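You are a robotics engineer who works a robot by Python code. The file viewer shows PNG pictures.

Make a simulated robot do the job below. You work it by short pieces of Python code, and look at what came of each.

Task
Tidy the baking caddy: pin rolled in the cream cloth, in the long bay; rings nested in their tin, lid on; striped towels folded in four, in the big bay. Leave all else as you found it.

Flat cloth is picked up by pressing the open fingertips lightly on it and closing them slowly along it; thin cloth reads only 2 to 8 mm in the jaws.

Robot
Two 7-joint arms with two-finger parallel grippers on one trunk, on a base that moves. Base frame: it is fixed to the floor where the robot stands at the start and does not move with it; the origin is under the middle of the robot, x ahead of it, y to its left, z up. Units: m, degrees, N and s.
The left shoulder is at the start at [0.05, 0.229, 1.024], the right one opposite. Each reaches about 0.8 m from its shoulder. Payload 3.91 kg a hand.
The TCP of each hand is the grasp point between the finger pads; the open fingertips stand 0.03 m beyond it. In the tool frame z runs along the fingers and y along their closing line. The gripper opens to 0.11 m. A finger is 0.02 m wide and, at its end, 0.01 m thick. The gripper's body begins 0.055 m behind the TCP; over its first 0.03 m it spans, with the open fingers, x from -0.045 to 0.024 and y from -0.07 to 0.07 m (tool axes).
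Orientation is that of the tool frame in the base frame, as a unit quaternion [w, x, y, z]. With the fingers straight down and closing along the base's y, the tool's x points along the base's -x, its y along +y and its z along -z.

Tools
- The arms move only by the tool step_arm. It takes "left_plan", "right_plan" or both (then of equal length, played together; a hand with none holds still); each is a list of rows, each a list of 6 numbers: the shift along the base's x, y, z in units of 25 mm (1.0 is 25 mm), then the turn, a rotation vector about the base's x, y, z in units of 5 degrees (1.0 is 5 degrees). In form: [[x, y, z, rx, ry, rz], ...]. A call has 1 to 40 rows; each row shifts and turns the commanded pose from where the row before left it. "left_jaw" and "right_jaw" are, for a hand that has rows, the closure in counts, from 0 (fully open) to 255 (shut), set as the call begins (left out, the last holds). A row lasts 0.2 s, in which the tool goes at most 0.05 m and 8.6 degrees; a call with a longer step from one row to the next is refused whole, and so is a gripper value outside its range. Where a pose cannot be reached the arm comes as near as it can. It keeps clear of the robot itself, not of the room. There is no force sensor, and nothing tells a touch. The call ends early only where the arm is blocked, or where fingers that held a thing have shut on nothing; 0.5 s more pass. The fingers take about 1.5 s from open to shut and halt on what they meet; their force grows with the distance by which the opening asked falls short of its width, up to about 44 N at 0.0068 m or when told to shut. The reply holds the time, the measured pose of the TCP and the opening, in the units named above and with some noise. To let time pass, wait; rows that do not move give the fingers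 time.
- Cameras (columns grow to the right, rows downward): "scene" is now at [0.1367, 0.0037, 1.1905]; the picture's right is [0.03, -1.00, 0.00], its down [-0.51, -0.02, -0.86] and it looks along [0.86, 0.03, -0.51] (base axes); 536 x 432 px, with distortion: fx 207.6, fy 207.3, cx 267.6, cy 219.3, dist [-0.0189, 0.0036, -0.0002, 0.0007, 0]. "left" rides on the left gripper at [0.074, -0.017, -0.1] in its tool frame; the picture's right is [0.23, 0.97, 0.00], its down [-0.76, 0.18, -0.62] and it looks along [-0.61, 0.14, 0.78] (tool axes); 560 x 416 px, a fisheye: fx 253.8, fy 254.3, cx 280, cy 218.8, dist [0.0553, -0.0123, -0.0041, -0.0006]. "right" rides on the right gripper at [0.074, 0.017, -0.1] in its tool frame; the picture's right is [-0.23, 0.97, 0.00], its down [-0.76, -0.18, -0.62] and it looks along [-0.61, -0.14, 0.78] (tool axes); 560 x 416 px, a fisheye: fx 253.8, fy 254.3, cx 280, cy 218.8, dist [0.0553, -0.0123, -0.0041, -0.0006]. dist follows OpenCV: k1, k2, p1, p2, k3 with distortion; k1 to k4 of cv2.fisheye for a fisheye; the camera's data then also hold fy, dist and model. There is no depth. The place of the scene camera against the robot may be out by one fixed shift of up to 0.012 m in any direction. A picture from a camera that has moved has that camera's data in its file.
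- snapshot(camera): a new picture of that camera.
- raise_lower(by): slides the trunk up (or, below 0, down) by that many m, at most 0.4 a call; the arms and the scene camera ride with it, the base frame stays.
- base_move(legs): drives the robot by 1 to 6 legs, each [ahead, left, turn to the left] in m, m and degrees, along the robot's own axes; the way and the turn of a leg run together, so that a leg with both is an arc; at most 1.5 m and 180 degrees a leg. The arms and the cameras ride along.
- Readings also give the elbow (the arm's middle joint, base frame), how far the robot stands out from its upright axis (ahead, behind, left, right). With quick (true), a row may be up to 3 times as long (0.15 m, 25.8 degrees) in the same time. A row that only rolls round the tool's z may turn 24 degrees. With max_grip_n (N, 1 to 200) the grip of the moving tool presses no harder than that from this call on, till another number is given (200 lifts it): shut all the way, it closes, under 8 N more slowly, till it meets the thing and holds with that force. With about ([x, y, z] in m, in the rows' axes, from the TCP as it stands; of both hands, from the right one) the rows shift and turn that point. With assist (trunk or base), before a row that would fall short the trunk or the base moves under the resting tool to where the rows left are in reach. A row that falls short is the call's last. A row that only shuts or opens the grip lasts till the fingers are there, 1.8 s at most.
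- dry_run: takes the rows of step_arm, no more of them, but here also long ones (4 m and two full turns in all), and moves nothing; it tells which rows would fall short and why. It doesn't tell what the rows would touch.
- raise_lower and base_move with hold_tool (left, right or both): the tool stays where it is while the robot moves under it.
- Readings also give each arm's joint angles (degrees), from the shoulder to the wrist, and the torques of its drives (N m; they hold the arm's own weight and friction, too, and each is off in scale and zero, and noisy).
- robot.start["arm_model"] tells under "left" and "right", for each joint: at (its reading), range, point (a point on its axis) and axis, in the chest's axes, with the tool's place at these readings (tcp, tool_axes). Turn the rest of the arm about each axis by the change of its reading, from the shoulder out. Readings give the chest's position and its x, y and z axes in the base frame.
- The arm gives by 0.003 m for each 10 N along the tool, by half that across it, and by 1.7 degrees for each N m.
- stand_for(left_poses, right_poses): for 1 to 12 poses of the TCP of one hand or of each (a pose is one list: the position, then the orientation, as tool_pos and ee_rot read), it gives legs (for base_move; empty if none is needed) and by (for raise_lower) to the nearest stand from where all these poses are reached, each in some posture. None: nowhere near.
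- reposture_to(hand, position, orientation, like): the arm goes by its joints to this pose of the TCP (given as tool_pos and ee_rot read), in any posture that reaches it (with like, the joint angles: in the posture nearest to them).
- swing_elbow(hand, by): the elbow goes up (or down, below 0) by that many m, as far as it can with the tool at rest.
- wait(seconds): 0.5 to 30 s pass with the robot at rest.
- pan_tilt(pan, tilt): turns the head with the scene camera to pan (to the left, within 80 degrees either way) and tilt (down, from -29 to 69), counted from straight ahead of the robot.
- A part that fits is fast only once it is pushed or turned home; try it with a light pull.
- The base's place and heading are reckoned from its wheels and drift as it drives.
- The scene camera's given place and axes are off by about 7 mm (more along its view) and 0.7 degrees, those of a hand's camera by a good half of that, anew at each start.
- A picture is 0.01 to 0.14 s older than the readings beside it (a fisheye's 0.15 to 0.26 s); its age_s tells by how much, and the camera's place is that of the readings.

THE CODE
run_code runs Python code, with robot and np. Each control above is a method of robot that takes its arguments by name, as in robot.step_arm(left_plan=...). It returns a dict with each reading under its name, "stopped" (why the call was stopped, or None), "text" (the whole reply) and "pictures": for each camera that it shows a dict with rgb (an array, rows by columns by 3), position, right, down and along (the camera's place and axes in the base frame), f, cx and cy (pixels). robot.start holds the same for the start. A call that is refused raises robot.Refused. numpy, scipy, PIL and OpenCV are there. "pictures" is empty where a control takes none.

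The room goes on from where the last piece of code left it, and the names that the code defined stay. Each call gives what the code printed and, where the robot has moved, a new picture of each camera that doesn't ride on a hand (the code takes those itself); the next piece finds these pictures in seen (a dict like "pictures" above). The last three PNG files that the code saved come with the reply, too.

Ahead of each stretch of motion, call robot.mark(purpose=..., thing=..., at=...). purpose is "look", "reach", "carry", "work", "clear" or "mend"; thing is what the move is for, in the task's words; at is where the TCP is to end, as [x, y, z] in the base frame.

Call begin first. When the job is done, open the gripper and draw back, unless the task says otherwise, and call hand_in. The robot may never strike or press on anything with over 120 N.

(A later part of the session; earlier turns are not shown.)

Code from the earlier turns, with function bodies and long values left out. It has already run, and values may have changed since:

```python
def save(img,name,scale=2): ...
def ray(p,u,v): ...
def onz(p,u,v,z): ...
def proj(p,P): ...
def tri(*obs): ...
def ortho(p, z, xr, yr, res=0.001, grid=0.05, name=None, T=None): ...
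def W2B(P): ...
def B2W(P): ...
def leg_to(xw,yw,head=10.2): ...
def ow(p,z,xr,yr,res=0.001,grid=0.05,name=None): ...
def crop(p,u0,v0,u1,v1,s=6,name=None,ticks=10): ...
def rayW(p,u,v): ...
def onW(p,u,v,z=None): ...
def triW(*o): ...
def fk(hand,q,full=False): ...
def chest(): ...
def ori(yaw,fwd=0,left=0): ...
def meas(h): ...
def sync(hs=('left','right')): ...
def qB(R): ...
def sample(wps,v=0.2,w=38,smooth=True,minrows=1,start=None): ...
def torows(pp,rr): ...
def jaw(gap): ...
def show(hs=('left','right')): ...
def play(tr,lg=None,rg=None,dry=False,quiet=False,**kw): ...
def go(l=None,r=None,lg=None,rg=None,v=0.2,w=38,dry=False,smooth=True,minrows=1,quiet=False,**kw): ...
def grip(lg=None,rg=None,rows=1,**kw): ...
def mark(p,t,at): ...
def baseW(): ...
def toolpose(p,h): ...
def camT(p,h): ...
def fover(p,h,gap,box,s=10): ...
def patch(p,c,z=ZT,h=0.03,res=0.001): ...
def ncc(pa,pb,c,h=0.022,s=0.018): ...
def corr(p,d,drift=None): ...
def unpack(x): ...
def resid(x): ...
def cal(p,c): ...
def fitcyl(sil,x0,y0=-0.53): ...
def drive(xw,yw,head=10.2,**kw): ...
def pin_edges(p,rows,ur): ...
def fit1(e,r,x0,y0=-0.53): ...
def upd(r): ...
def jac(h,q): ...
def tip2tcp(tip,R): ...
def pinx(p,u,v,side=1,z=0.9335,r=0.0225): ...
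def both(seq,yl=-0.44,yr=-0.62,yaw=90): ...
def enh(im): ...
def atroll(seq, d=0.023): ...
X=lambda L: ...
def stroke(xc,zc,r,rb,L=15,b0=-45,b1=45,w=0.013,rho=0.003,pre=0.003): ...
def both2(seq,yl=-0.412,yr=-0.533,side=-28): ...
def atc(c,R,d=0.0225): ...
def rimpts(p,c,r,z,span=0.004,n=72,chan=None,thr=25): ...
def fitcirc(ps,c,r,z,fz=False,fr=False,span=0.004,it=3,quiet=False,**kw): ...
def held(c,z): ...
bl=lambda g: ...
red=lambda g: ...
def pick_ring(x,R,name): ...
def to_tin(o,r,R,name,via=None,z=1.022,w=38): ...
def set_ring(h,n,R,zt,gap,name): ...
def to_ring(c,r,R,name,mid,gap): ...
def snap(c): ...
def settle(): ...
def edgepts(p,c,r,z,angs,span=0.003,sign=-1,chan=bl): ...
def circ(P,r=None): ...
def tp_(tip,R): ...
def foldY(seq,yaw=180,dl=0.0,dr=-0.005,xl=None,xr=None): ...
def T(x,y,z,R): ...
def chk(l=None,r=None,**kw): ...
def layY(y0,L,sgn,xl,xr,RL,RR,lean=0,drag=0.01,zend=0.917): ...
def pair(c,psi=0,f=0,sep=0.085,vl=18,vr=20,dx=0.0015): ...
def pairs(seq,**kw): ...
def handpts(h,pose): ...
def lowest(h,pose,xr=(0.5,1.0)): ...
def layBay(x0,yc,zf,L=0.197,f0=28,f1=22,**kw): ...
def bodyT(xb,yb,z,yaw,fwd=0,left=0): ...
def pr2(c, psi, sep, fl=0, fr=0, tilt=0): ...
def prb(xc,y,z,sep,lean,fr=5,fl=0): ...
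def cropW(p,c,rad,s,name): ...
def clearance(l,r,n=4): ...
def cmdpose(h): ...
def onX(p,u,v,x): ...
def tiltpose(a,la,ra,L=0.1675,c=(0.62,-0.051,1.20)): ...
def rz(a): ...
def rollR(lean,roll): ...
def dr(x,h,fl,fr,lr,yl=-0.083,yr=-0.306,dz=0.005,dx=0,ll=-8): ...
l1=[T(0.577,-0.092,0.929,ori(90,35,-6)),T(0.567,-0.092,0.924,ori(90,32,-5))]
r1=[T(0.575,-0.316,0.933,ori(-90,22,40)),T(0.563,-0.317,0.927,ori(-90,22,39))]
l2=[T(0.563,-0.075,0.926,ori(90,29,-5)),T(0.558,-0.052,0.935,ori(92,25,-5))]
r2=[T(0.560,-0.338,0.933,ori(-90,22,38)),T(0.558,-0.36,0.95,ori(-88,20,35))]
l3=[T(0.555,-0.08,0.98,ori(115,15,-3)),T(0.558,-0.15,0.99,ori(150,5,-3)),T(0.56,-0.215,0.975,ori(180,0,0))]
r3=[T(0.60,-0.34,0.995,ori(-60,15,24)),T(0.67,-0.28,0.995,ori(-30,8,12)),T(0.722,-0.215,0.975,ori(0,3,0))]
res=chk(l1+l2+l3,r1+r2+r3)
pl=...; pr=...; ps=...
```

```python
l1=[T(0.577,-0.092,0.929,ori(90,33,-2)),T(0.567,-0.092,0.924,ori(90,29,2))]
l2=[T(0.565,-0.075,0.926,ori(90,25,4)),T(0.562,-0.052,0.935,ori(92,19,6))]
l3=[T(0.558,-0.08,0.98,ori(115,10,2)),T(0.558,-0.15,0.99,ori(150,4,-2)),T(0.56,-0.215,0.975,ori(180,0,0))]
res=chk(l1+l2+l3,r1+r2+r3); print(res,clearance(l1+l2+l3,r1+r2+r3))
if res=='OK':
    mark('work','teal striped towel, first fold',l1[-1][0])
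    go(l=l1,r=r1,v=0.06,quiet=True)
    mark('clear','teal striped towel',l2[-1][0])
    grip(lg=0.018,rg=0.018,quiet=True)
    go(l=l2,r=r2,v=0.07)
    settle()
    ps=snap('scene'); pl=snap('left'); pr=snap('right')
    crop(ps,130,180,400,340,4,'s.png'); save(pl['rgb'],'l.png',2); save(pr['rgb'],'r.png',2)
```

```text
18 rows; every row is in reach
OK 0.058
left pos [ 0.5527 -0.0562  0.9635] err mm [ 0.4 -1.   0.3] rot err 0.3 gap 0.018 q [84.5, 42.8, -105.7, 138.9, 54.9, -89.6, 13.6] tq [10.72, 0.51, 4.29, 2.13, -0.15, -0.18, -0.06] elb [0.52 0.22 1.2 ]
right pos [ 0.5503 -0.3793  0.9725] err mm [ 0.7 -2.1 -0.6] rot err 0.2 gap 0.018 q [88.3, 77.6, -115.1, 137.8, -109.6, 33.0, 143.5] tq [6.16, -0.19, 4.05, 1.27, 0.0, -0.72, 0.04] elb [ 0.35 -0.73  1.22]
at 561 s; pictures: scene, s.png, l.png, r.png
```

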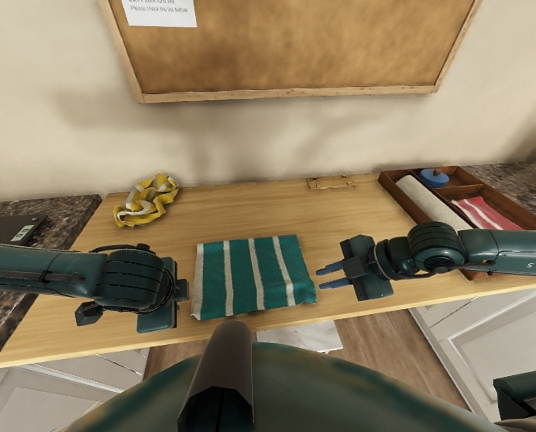

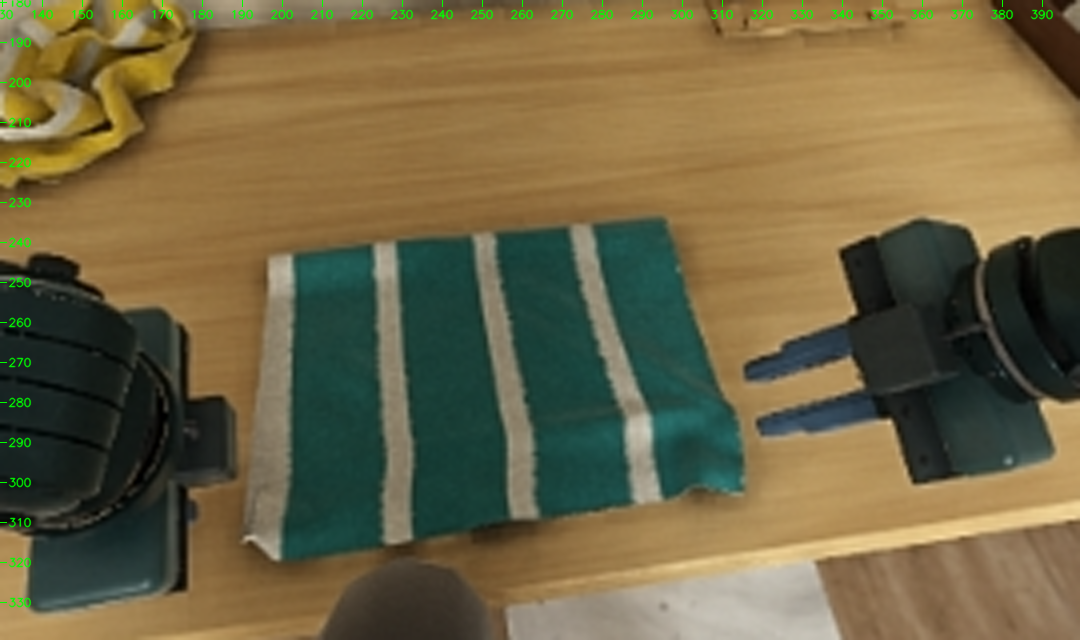

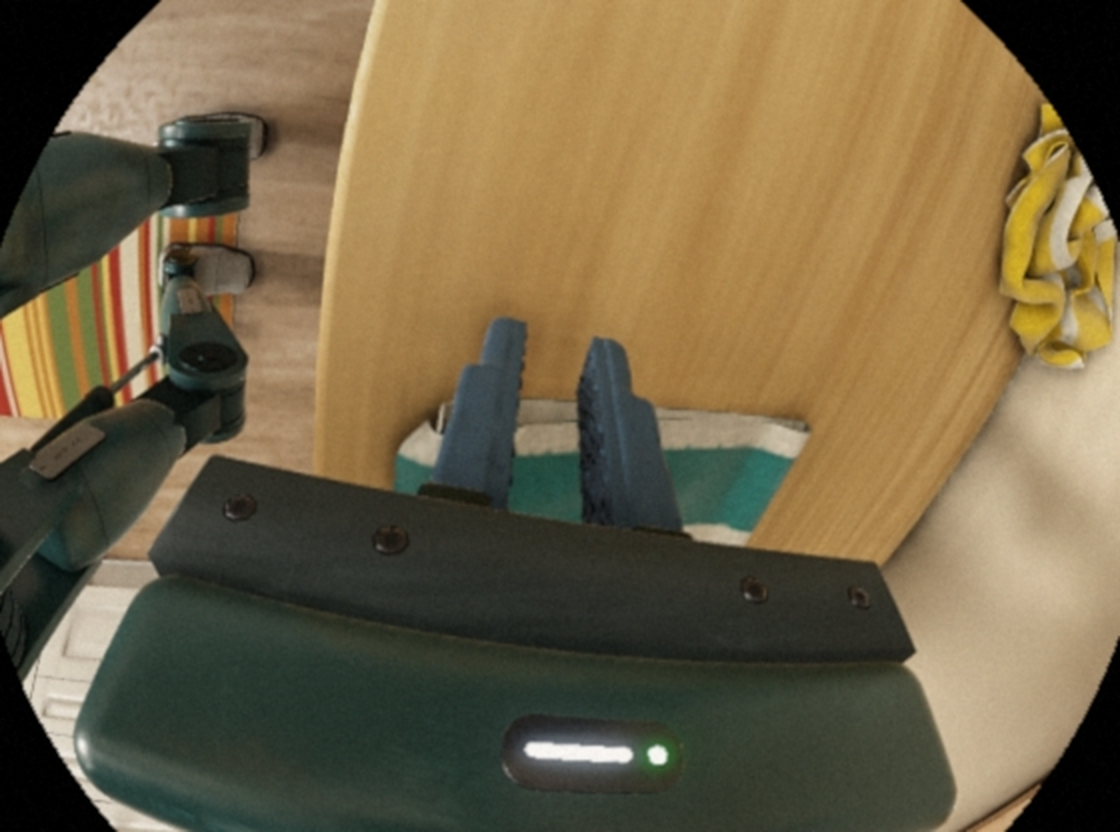

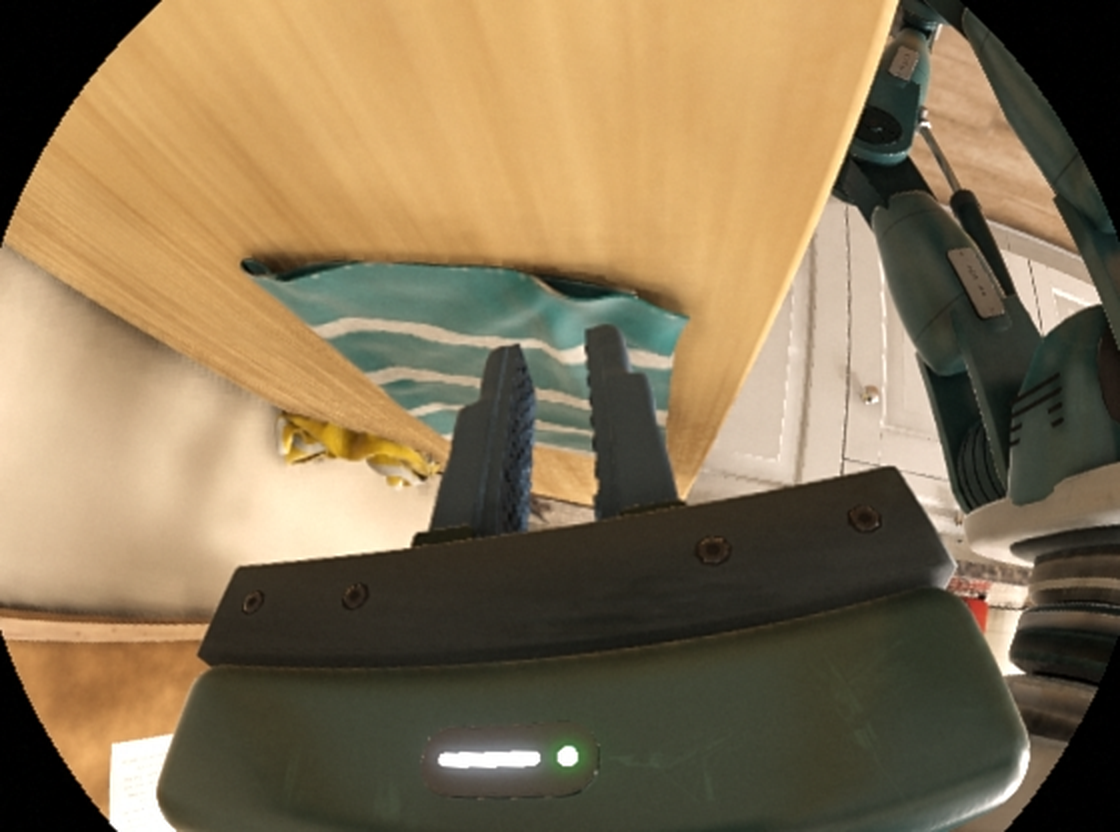

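```python
ow(ps,0.914,(0.48,0.80),(-0.42,0.0),res=0.0005,name='o.png')
print('R bottom corner',onW(pr,318,146,0.912).round(4),'R top corner',onW(pr,344,160,0.912).round(4))
print('L bottom corner',onW(pl,220,202,0.912).round(4),'L top',onW(pl,198,227,0.914).round(4))
l3=[T(0.56,-0.08,0.98,ori(115,10,2)),T(0.563,-0.15,0.985,ori(150,4,-2)),T(0.568,-0.219,0.96,ori(180,0,0))]
r3=[T(0.60,-0.34,0.99,ori(-60,15,24)),T(0.665,-0.28,0.99,ori(-30,8,12)),T(0.712,-0.219,0.96,ori(0,0,0))]
res=chk(l3,r3); print(res,clearance(l3,r3))
if res=='OK':
    mark('reach','teal striped towel, midline',l3[-1][0])
    go(l=l3,r=r3,lg=0.06,rg=0.06,v=0.18)
    settle()
    ps=snap('scene'); pl=snap('left'); pr=snap('right')
    ow(pl,0.914,(0.48,0.80),(-0.42,0.0),res=0.0005,name='l.png'); ow(pr,0.914,(0.48,0.80),(-0.42,0.0),res=0.0005,name='r.png')
```

```text
R bottom corner [ 0.5425 -0.3484  0.912 ] R top corner [ 0.5236 -0.3346  0.912 ]
L bottom corner [ 0.5381 -0.0856  0.912 ] L top [ 0.5245 -0.1062  0.914 ]
15 rows; every row is in reach
OK 0.046
left pos [ 0.5686 -0.2199  0.9903] err mm [ 0.6 -0.9  0.3] rot err 0.4 gap 0.0596 q [79.9, 14.4, -88.7, 109.3, 80.6, -92.3, 95.7] tq [13.28, -0.46, 6.02, 1.43, 0.02, 0.01, -0.03] elb [0.58 0.08 1.17]
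right pos [ 0.7136 -0.2216  0.9897] err mm [ 1.6 -2.6 -0.3] rot err 0.4 gap 0.0598 q [96.4, 11.2, -107.7, 79.8, -80.5, 75.1, 65.2] tq [14.96, -0.54, 5.4, -1.19, 0.09, -0.01, 0.01] elb [ 0.58 -0.48  1.25]
at 564 s; pictures: scene, o.png, l.png, r.png
```

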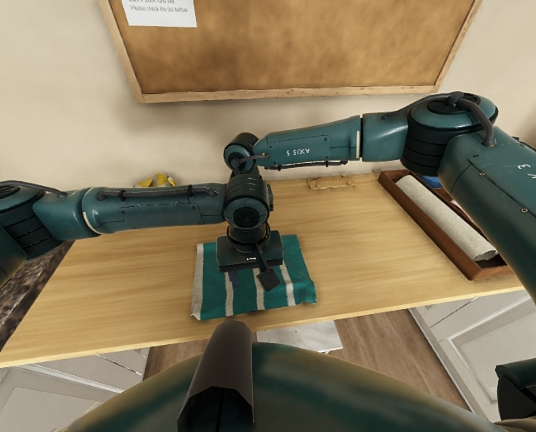

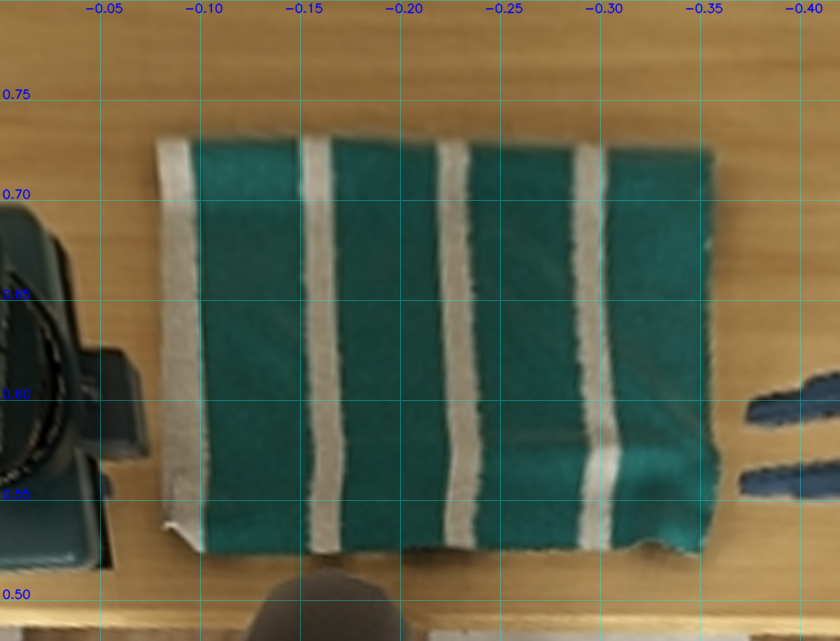

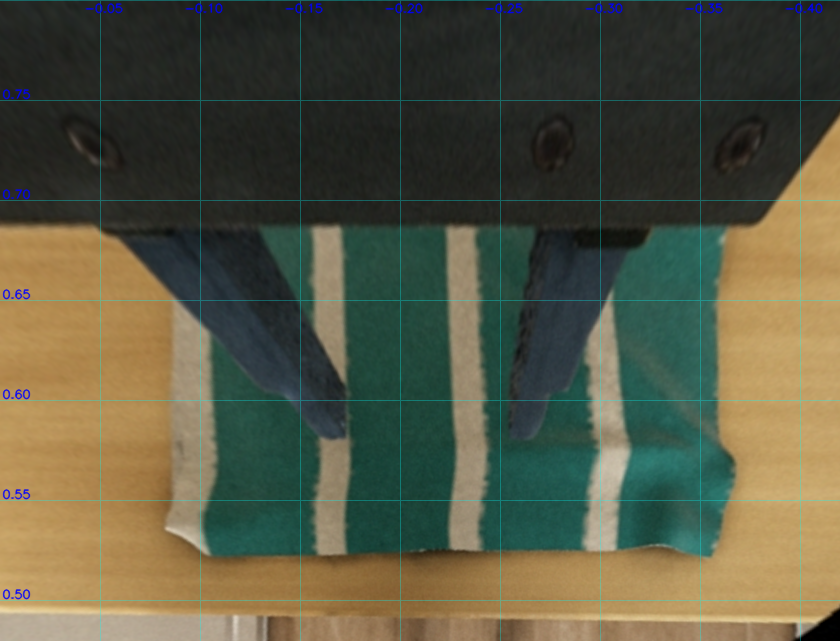

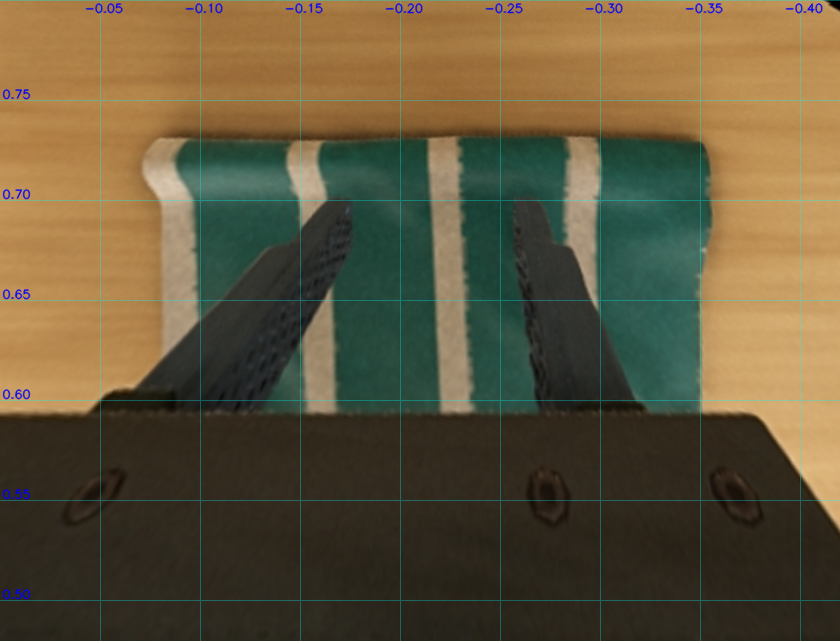

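```python
pL=np.array([0.5665,-0.2265]); pR=np.array([0.707,-0.2185])
l=[T(*pL,0.925,ori(180)),T(*pL,0.9103,ori(180))]; r=[T(*pR,0.925,ori(0)),T(*pR,0.9103,ori(0))]
mark('reach','teal striped towel, midline',l[-1][0])
go(l=l,r=r,v=[0.08,0.03])
grip(lg=0,rg=0,max_grip_n=7.5)
grip(lg=0,rg=0,max_grip_n=40)
settle()
show()
ps=snap('scene'); pl=snap('left'); pr=snap('right')
crop(ps,150,200,380,340,4,'s.png'); crop(pl,100,40,460,280,3,'l.png'); crop(pr,100,40,460,280,3,'r.png')
```

```text
left pos [ 0.5667 -0.2279  0.9437] err mm [ 0.2 -1.4  3.4] rot err 0.1 gap 0.0592 q [75.3, 13.0, -92.6, 106.5, 74.6, -88.4, 95.0] tq [10.01, -0.66, 3.61, 1.8, 0.0, 0.1, -0.03] elb [0.57 0.07 1.15]
right pos [ 0.7086 -0.2206  0.9419] err mm [ 1.6 -2.1  1.6] rot err 0.4 gap 0.0598 q [91.7, 10.4, -110.2, 79.0, -84.2, 70.8, 66.2] tq [13.38, -1.36, 3.83, -0.72, 0.03, -0.32, 0.0] elb [ 0.58 -0.47  1.23]
left pos [ 0.5673 -0.2274  0.9436] err mm [ 0.8 -0.9  3.3] rot err 0.2 gap 0.0032 q [75.2, 13.1, -92.6, 106.6, 74.2, -88.6, 94.9] tq [9.85, -2.03, 3.7, 1.92, 0.32, 0.39, 0.04] elb [0.57 0.07 1.15]
right pos [ 0.7084 -0.2198  0.9422] err mm [ 1.4 -1.3  1.9] rot err 0.5 gap 0.0096 q [91.8, 10.2, -110.3, 79.1, -84.5, 70.9, 66.6] tq [13.35, -0.73, 3.65, -0.81, -0.05, -0.21, 0.01] elb [ 0.58 -0.47  1.23]
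left pos [ 0.5672 -0.2273  0.9436] err mm [ 0.7 -0.8  3.3] rot err 0.2 gap 0.003 q [75.2, 13.1, -92.6, 106.5, 74.4, -88.6, 94.8] tq [10.23, -1.12, 3.81, 2.45, 0.46, 0.23, 0.02] elb [0.57 0.07 1.15]
right pos [ 0.7089 -0.2212  0.944 ] err mm [ 1.9 -2.7  3.7] rot err 0.6 gap 0.0028 q [92.1, 10.4, -110.3, 79.3, -84.5, 70.9, 66.8] tq [11.52, -1.2, 2.97, -0.24, 0.12, -0.22, 0.0] elb [ 0.58 -0.47  1.23]
left pos [ 0.5672 -0.2273  0.9436] err mm [ 0.7 -0.8  3.3] rot err 0.2 gap 0.003 q [75.2, 13.1, -92.5, 106.5, 74.4, -88.6, 94.8] tq [9.93, -1.33, 3.66, 1.96, 0.43, 0.25, 0.03] elb [0.57 0.07 1.15]
right pos [ 0.7088 -0.2212  0.944 ] err mm [ 1.8 -2.7  3.7] rot err 0.6 gap 0.0028 q [92.1, 10.4, -110.3, 79.3, -84.5, 71.0, 66.8] tq [11.75, -1.05, 3.05, -0.11, 0.13, -0.35, 0.05] elb [ 0.58 -0.47  1.23]
at 572 s; pictures: scene, s.png, l.png, r.png
```

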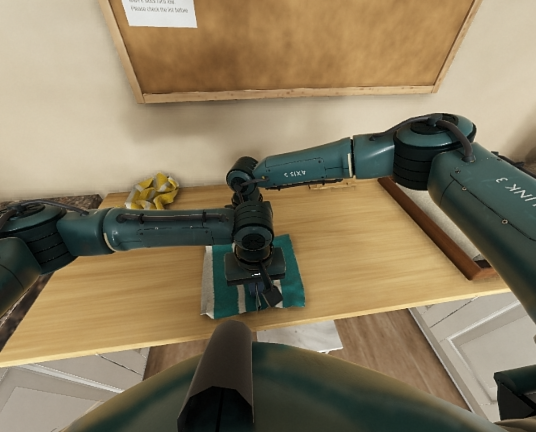

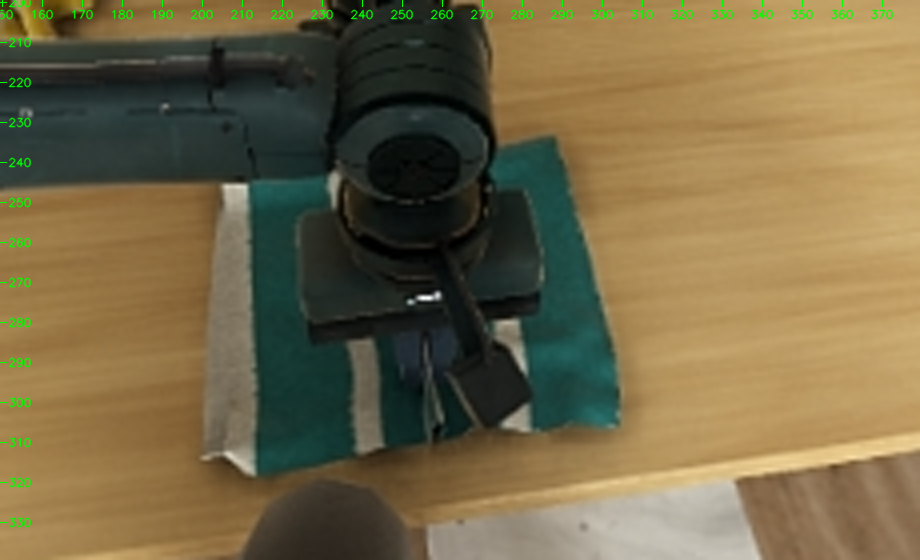

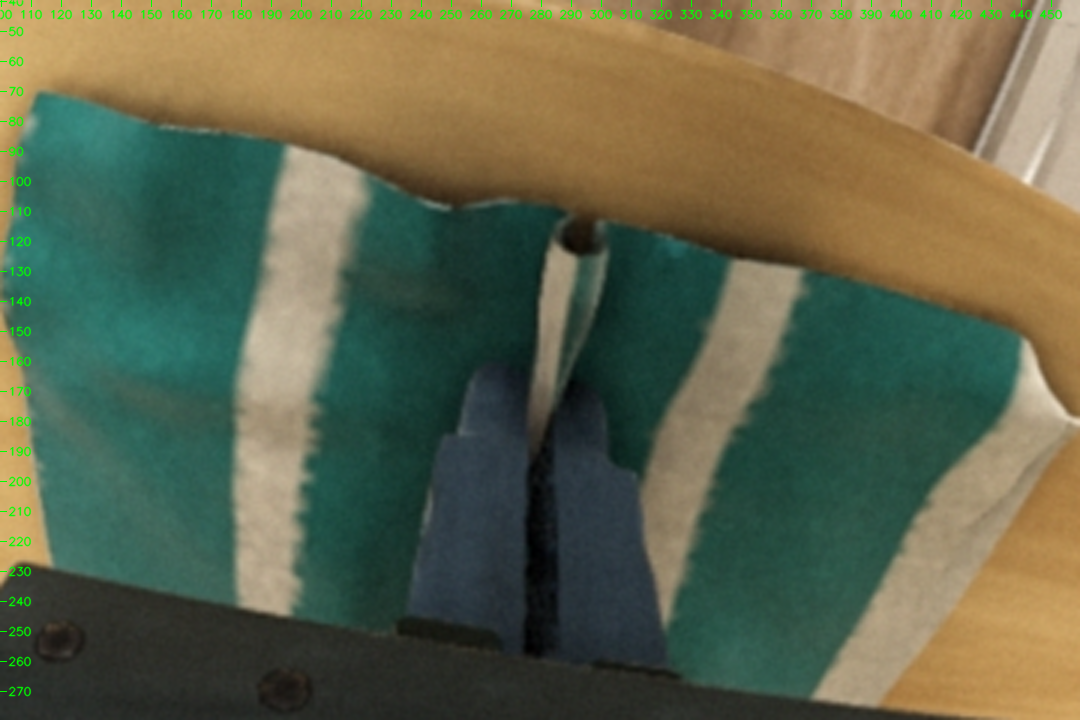

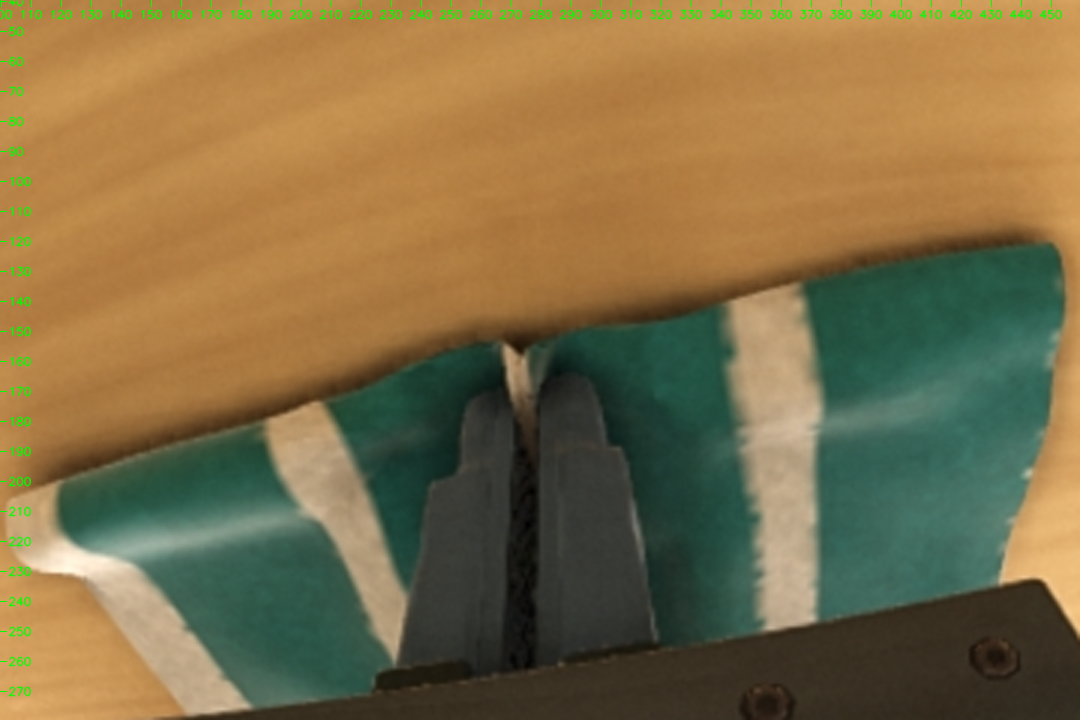

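```python
def pr3(c,psi,sep,fl=0,fr=0,lean=0):
    Q=rz(psi); c=np.array(c,float)
    return T(*(c+Q.apply([-sep/2,0,0])),Q*ori(180,fl,-lean)),T(*(c+Q.apply([sep/2,0,0])),Q*ori(0,fr,-lean))
l=[T(0.5665,-0.2265,0.96,ori(180))]; r=[T(0.707,-0.2195,0.96,ori(0))]
a,b=pr3((0.6368,-0.223,1.075),2,0.1405)
mark('work','teal striped towel, second fold',a[0])
go(l=l+[a],r=r+[b],v=[0.06,0.09])
settle()
ps=snap('scene'); pl=snap('left'); pr=snap('right')
crop(ps,150,150,380,340,4,'s.png'); crop(pl,100,20,460,280,3,'l.png'); crop(pr,100,20,460,280,3,'r.png')
```

```text
left pos [ 0.5672 -0.2268  1.1055] err mm [ 0.6 -1.4  0.5] rot err 0.2 gap 0.003 q [93.6, 12.4, -80.4, 107.7, 96.6, -98.9, 99.0] tq [13.37, -0.83, 5.73, -0.32, 0.13, -0.15, -0.01] elb [0.58 0.07 1.25]
right pos [ 0.7081 -0.223   1.1049] err mm [ 1.1 -2.5 -0.1] rot err 0.2 gap 0.0028 q [107.5, 12.7, -101.9, 80.8, -71.9, 85.4, 62.6] tq [15.32, 0.72, 5.39, -1.66, 0.03, -0.05, 0.06] elb [ 0.56 -0.49  1.31]
at 576 s; pictures: scene, s.png, l.png, r.png
```

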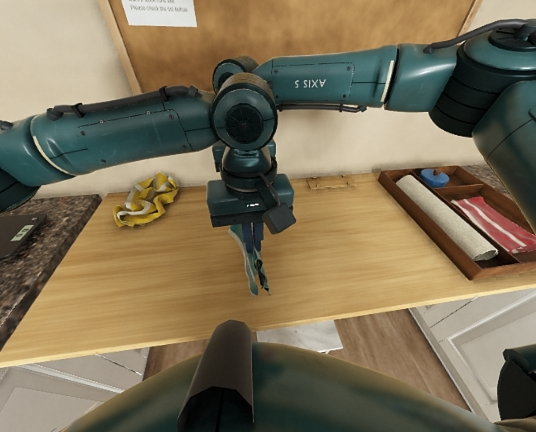

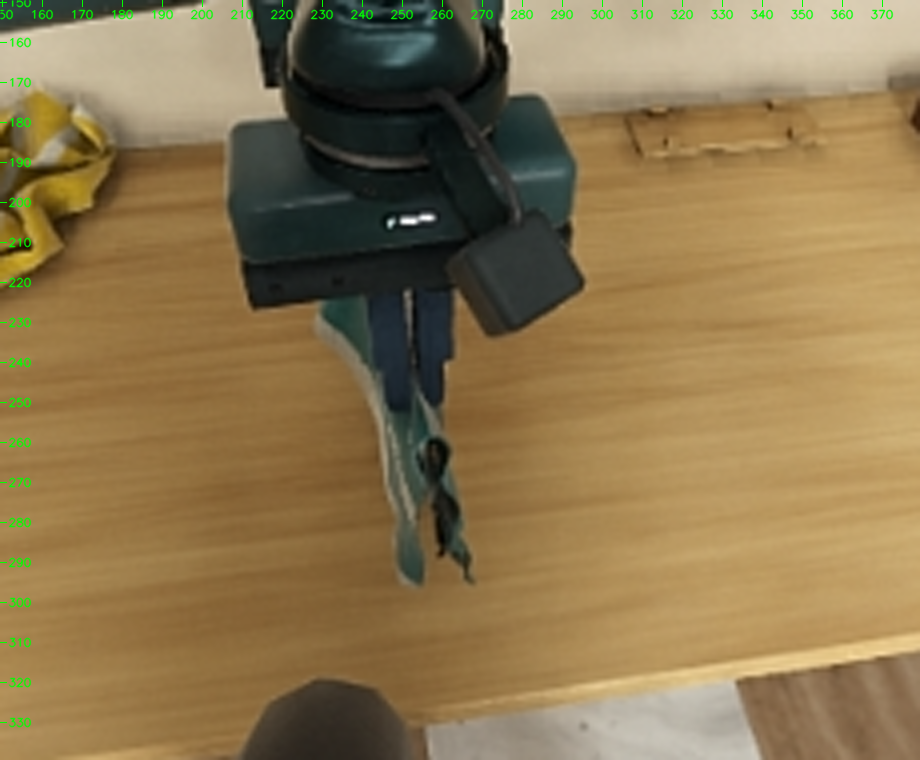

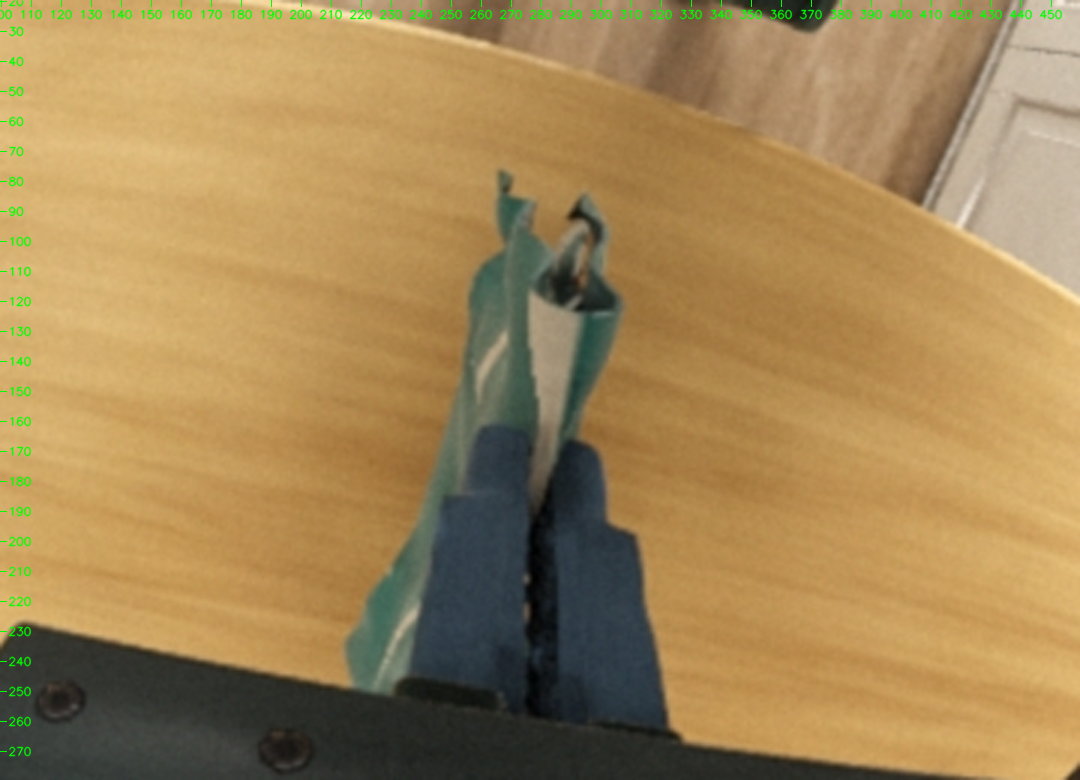

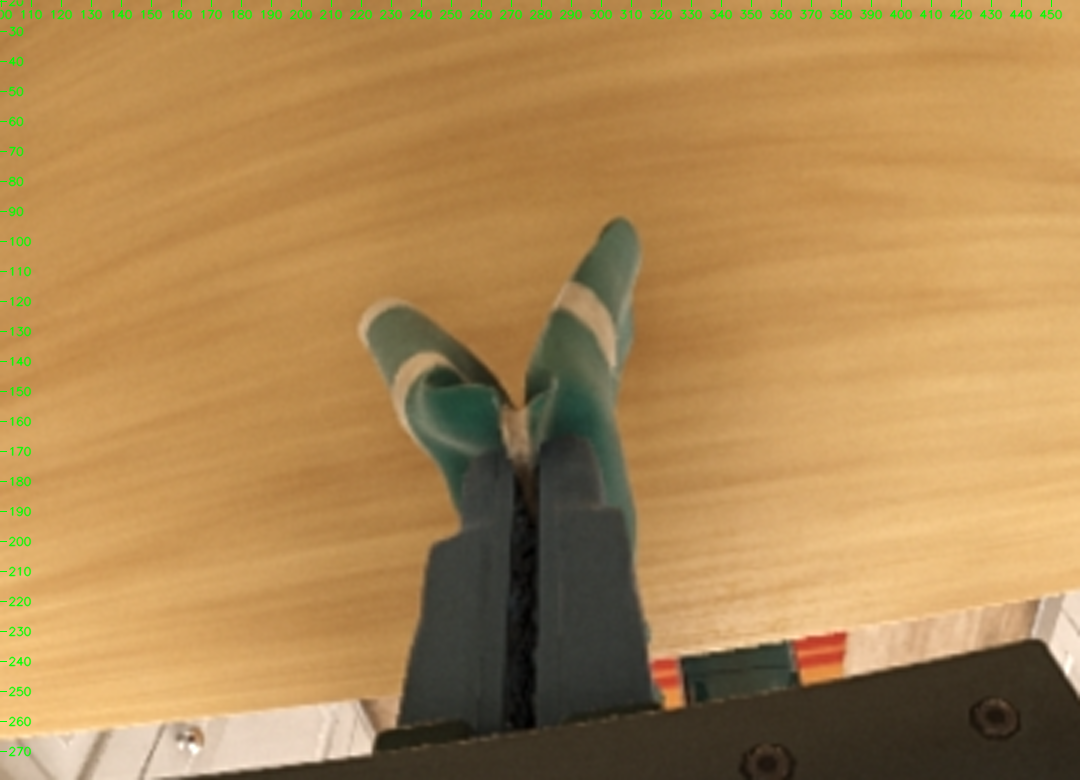

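```python
a1,b1=pr3((0.68,-0.30,1.125),5,0.1405,0,1)
a,b=pr3((0.715,-0.37,1.14),7.2,0.1405,0,2)
res=chk([a1,a],[b1,b]); print(res,clearance([a1,a],[b1,b]),baseW())
if res=='OK':
    mark('carry','teal striped towel',(0.62,-0.99,1.17))
    go(l=[a1,a],r=[b1,b],v=0.12)
    drive(0.215,-0.757,head=2.2)
    settle(); show()
    ps=snap('scene'); pl=snap('left'); pr=snap('right')
    save(ps['rgb'],'s.png',2); ow(pl,0.947,(0.48,0.90),(-1.15,-0.68),res=0.0006,name='l.png'); ow(pr,0.947,(0.48,0.98),(-1.15,-0.68),res=0.0006,name='r.png')
```

```text
7 rows; every row is in reach
OK 0.047 (array([ 0.2208, -0.201 ]), 9.4)
left pos [ 0.6459 -0.3792  1.1704] err mm [ 0.6 -0.4  0.4] rot err 0.2 gap 0.003 q [104.9, -19.5, -82.0, 52.5, 99.6, -100.7, 82.0] tq [13.85, 3.35, 4.42, -0.36, 0.03, -0.02, 0.07] elb [ 0.55 -0.1   1.3 ]
right pos [ 0.7847 -0.3646  1.1701] err mm [ 1.1 -3.3  0.1] rot err 0.1 gap 0.0028 q [110.6, 24.6, -100.4, 67.3, -73.2, 94.1, 33.8] tq [16.2, -0.58, 4.87, -1.06, -0.1, -0.24, 0.05] elb [ 0.54 -0.55  1.32]
base (array([ 0.2139, -0.7476]), 1.7) None [0.3446, -0.6993, 1.2248]
left pos [ 0.6095 -0.9831  1.1704] err mm [-0.1  0.1  0.1] rot err 0.0 gap 0.003 q [104.9, -19.6, -82.0, 52.5, 99.6, -100.7, 82.1] tq [13.96, 2.57, 4.3, -0.34, 0.06, -0.1, 0.05] elb [ 0.55 -0.69  1.3 ]
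right pos [ 0.7492 -0.987   1.17  ] err mm [-0.1  0.1  0.1] rot err 0.1 gap 0.0028 q [110.6, 24.5, -100.4, 67.2, -73.2, 94.1, 33.8] tq [15.64, -0.8, 4.5, -1.72, -0.03, -0.14, 0.02] elb [ 0.48 -1.13  1.32]
at 585 s; pictures: scene, s.png, l.png, r.png
```

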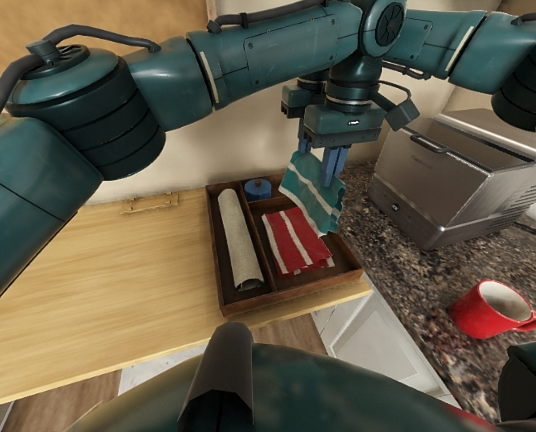

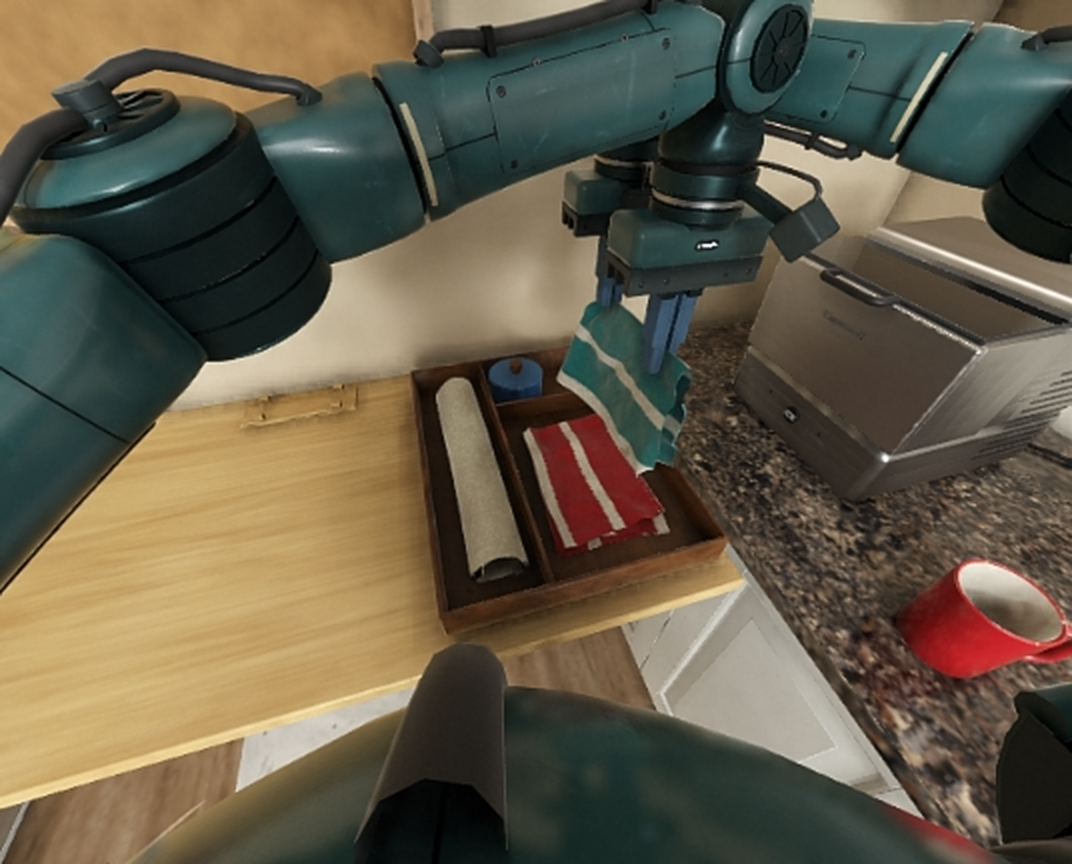

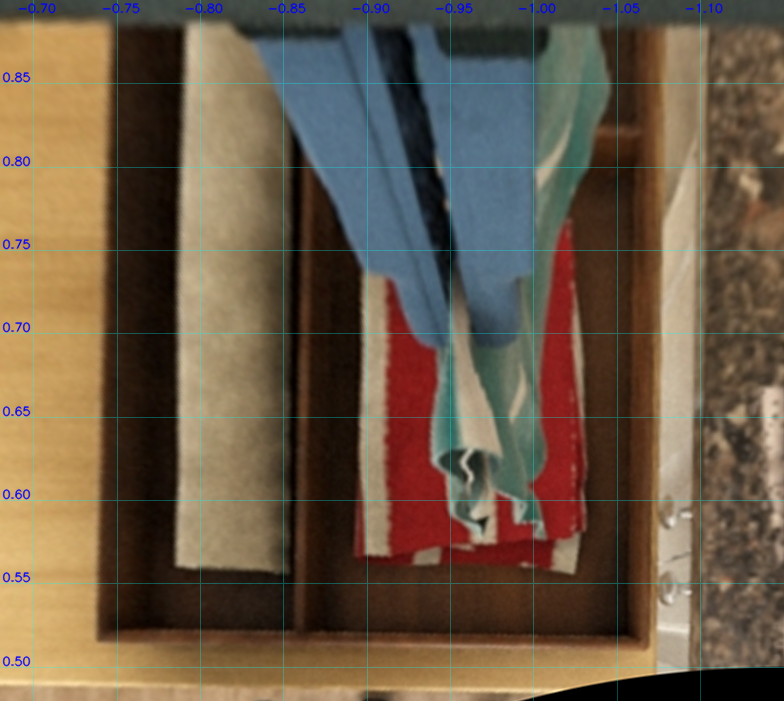

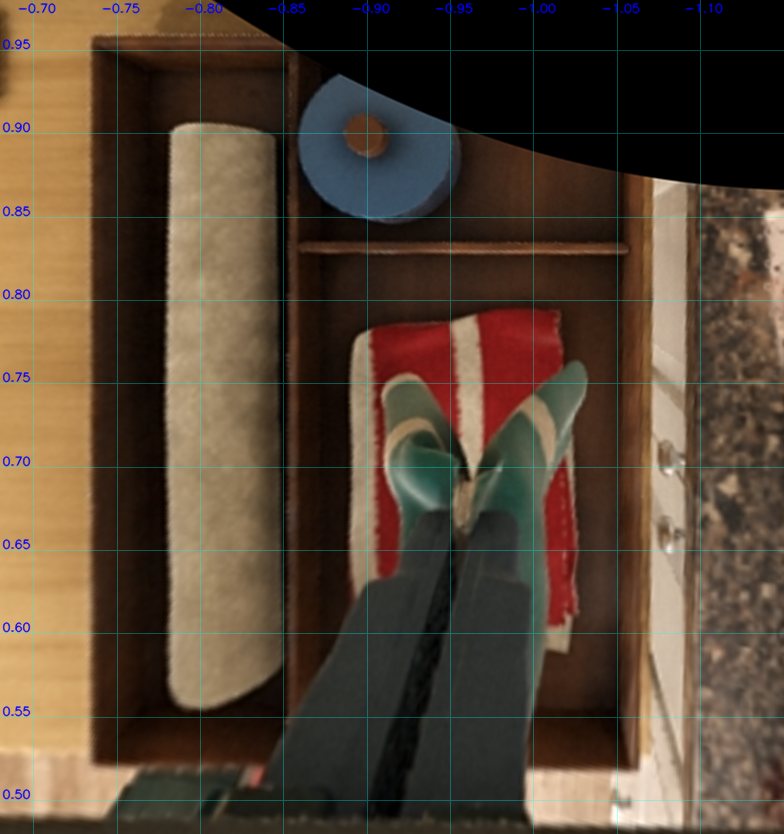

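```python
for u,v in [(735,382),(852,500),(1070,418)]: print(onW(ps,u/2,v/2,0.915).round(3))
P=onW(ps,852/2,500/2,0.915)
o,d=rayW(ps,985/2,347/2); t=np.dot(P[:2]-o[:2],d[:2])/np.dot(d[:2],d[:2]); print('top',(o+d*t).round(3))
print('mug',onW(ps,960/2,650/2,0.915).round(3))
def lay(y,z,lean,xc=0.686,sep=0.1405): return pr3((xc,y,z),0,sep,0,3,lean)
print(ori(180,0,-30).apply([0,0,1]).round(2))
path=[(-1.05,1.115,18),(-1.095,1.085,30),(-1.10,1.045,32),(-1.065,1.028,27),(-1.025,1.0,20),(-0.985,0.972,12),(-0.945,0.950,5),(-0.918,0.940,2)]
ps_=[lay(*p) for p in path]; l=[p[0] for p in ps_]; r=[p[1] for p in ps_]
print(chk(l,r),clearance(l,r))
for q in r[:4]:
    Q=handpts('right',q); print(Q.min(0).round(3),Q.max(0).round(3))
```

```text
[ 0.806 -1.294  0.915]
[ 0.536 -1.284  0.915]
[ 0.565 -1.77   0.915]
top [ 0.536 -1.284  1.152]
mug [ 0.351 -1.237  0.915]
[ 0.   -0.5  -0.87]
12 rows; every row is in reach
OK 0.044
[ 0.704 -1.09   1.172] [ 0.844 -0.948  1.283]
[ 0.704 -1.113  1.121] [ 0.845 -0.977  1.247]
[ 0.704 -1.114  1.078] [ 0.845 -0.98   1.205]
[ 0.704 -1.089  1.07 ] [ 0.845 -0.95   1.192]
at 585 s; pictures: scene
```

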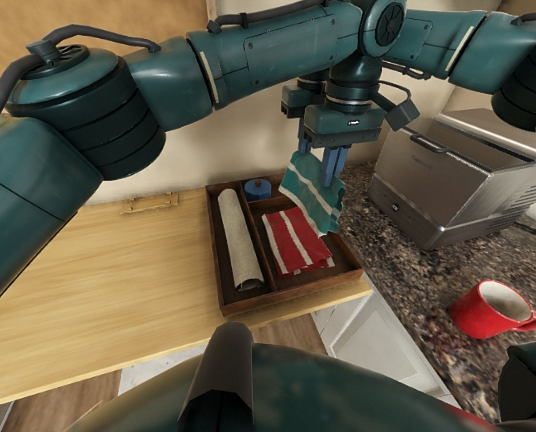

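```python
path=[(-1.055,1.115,18),(-1.10,1.085,30),(-1.104,1.047,32),(-1.066,1.028,27),(-1.026,1.0,20),(-0.986,0.973,12),(-0.948,0.951,5),(-0.920,0.940,2)]
ps_=[lay(*p) for p in path]; l=[p[0] for p in ps_]; r=[p[1] for p in ps_]
mark('carry','teal striped towel',l[-1][0])
go(l=l,r=r,v=0.10)
settle()
ps=snap('scene'); pl=snap('left'); pr=snap('right')
crop(ps,190,150,400,330,4,'s.png'); save(pl['rgb'],'l.png',2); save(pr['rgb'],'r.png',2)
```

```text
left pos [ 0.6155 -0.9189  0.9702] err mm [-0.2  0.   0.2] rot err 0.2 gap 0.003 q [85.8, -3.3, -97.1, 77.9, 87.4, -80.2, 90.3] tq [14.78, -0.56, 5.83, 0.4, 0.18, -0.22, 0.01] elb [ 0.6  -0.61  1.2 ]
right pos [ 0.7544 -0.9186  0.9702] err mm [-0.3  0.4  0.3] rot err 0.2 gap 0.0028 q [92.0, 16.5, -106.4, 69.6, -85.9, 75.0, 44.0] tq [16.46, -0.04, 4.94, -0.5, 0.05, -0.26, 0.05] elb [ 0.52 -1.1   1.23]
at 590 s; pictures: scene, s.png, l.png, r.png
```

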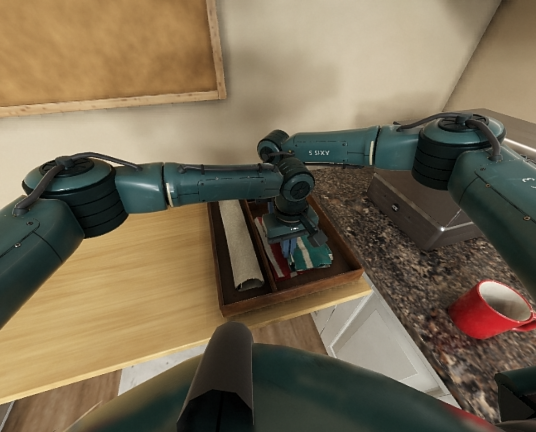

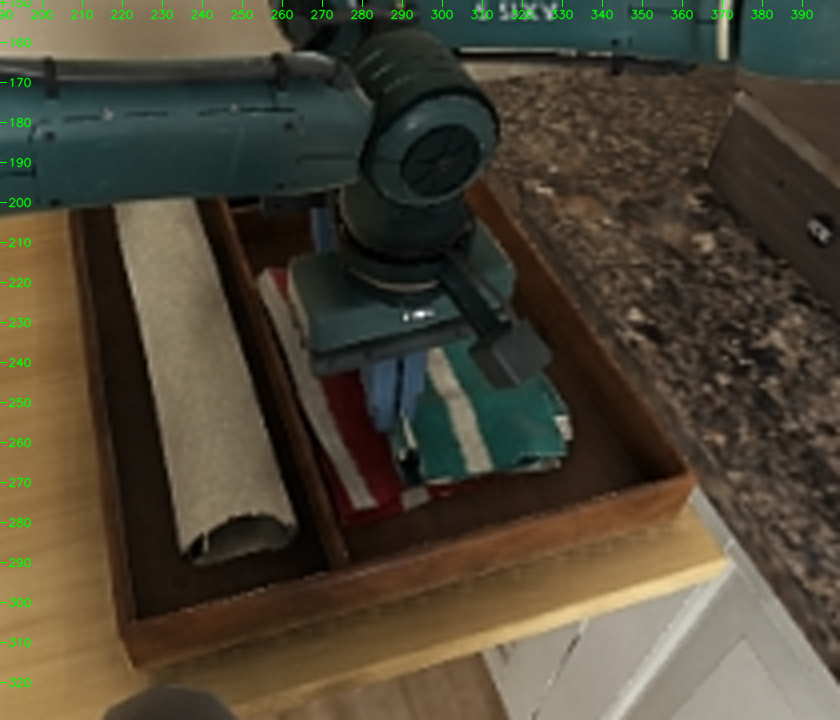

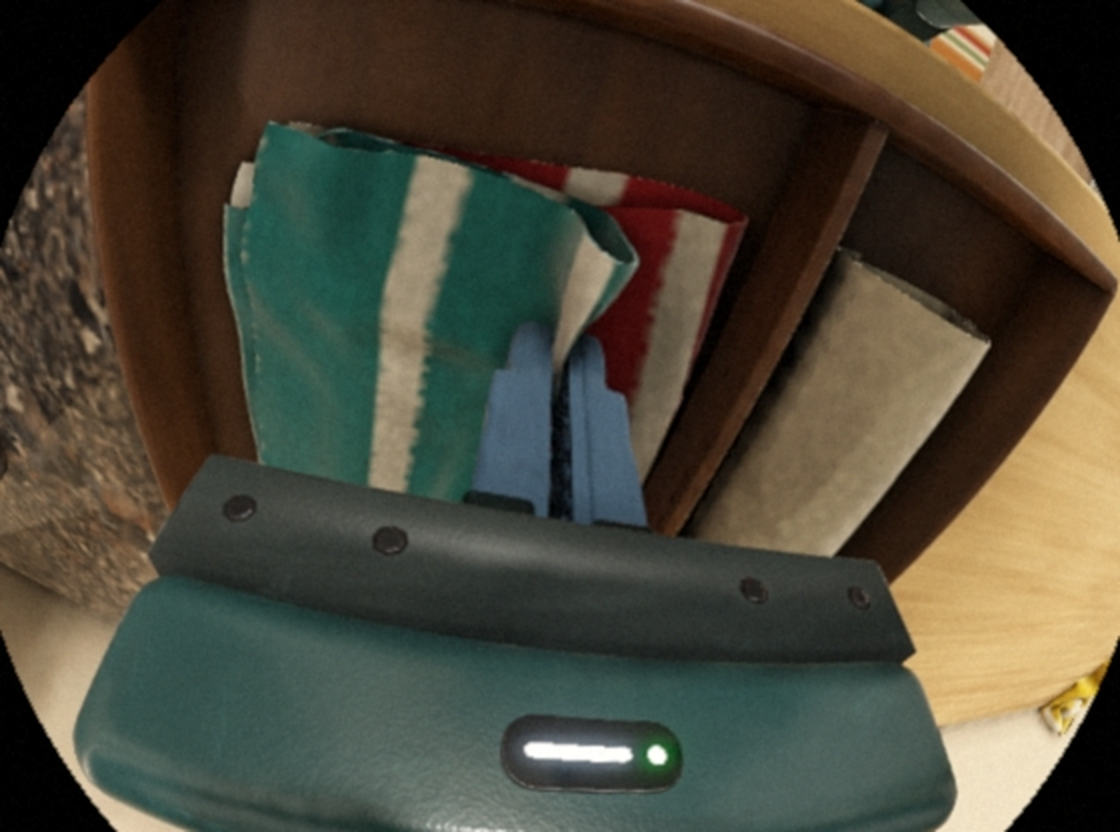

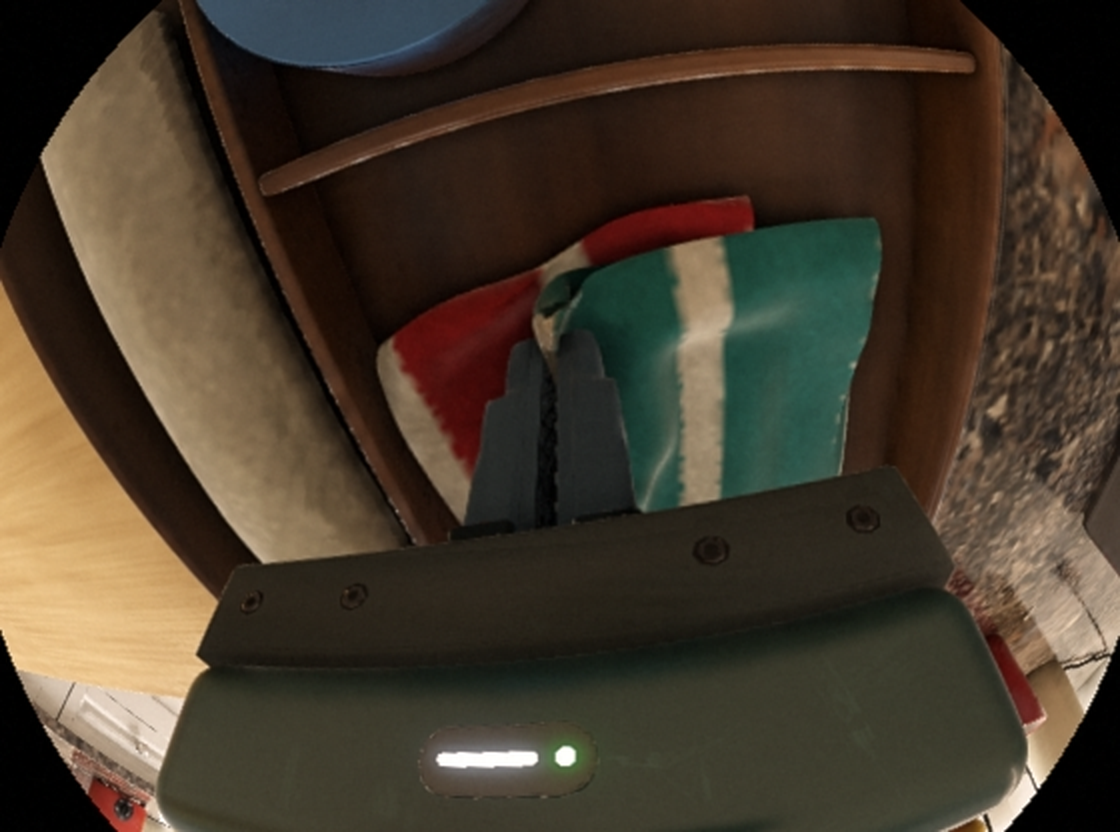

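```python
ps_=[lay(-0.908,0.942,0),lay(-0.897,0.950,0),lay(-0.893,0.99,0),lay(-0.895,1.06,0)]; l=[p[0] for p in ps_]; r=[p[1] for p in ps_]
mark('clear','teal striped towel',l[-1][0])
grip(lg=0.016,rg=0.016,quiet=True)
go(l=l,r=r,v=[0.04,0.04,0.08,0.12])
settle()
ps=snap('scene'); pl=snap('left'); pr=snap('right')
crop(ps,190,150,400,330,4,'s.png'); ow(pl,0.927,(0.50,0.86),(-1.10,-0.74),res=0.0004,name='l.png'); ow(pr,0.927,(0.56,0.92),(-1.10,-0.74),res=0.0004,name='r.png')
```

```text
left pos [ 0.6156 -0.8952  1.0899] err mm [-0.1 -0.2 -0.1] rot err 0.3 gap 0.016 q [97.8, 0.3, -89.1, 82.3, 97.4, -92.1, 90.8] tq [14.36, 0.39, 6.29, -0.31, 0.1, -0.11, 0.01] elb [ 0.6  -0.6   1.27]
right pos [ 0.7542 -0.8957  1.0897] err mm [-0.5 -0.7 -0.3] rot err 0.2 gap 0.0156 q [102.2, 15.1, -100.0, 69.1, -78.7, 86.0, 44.1] tq [16.26, 0.36, 4.96, -1.18, -0.01, -0.12, 0.07] elb [ 0.52 -1.09  1.29]
at 594 s; pictures: scene, s.png, l.png, r.png
```

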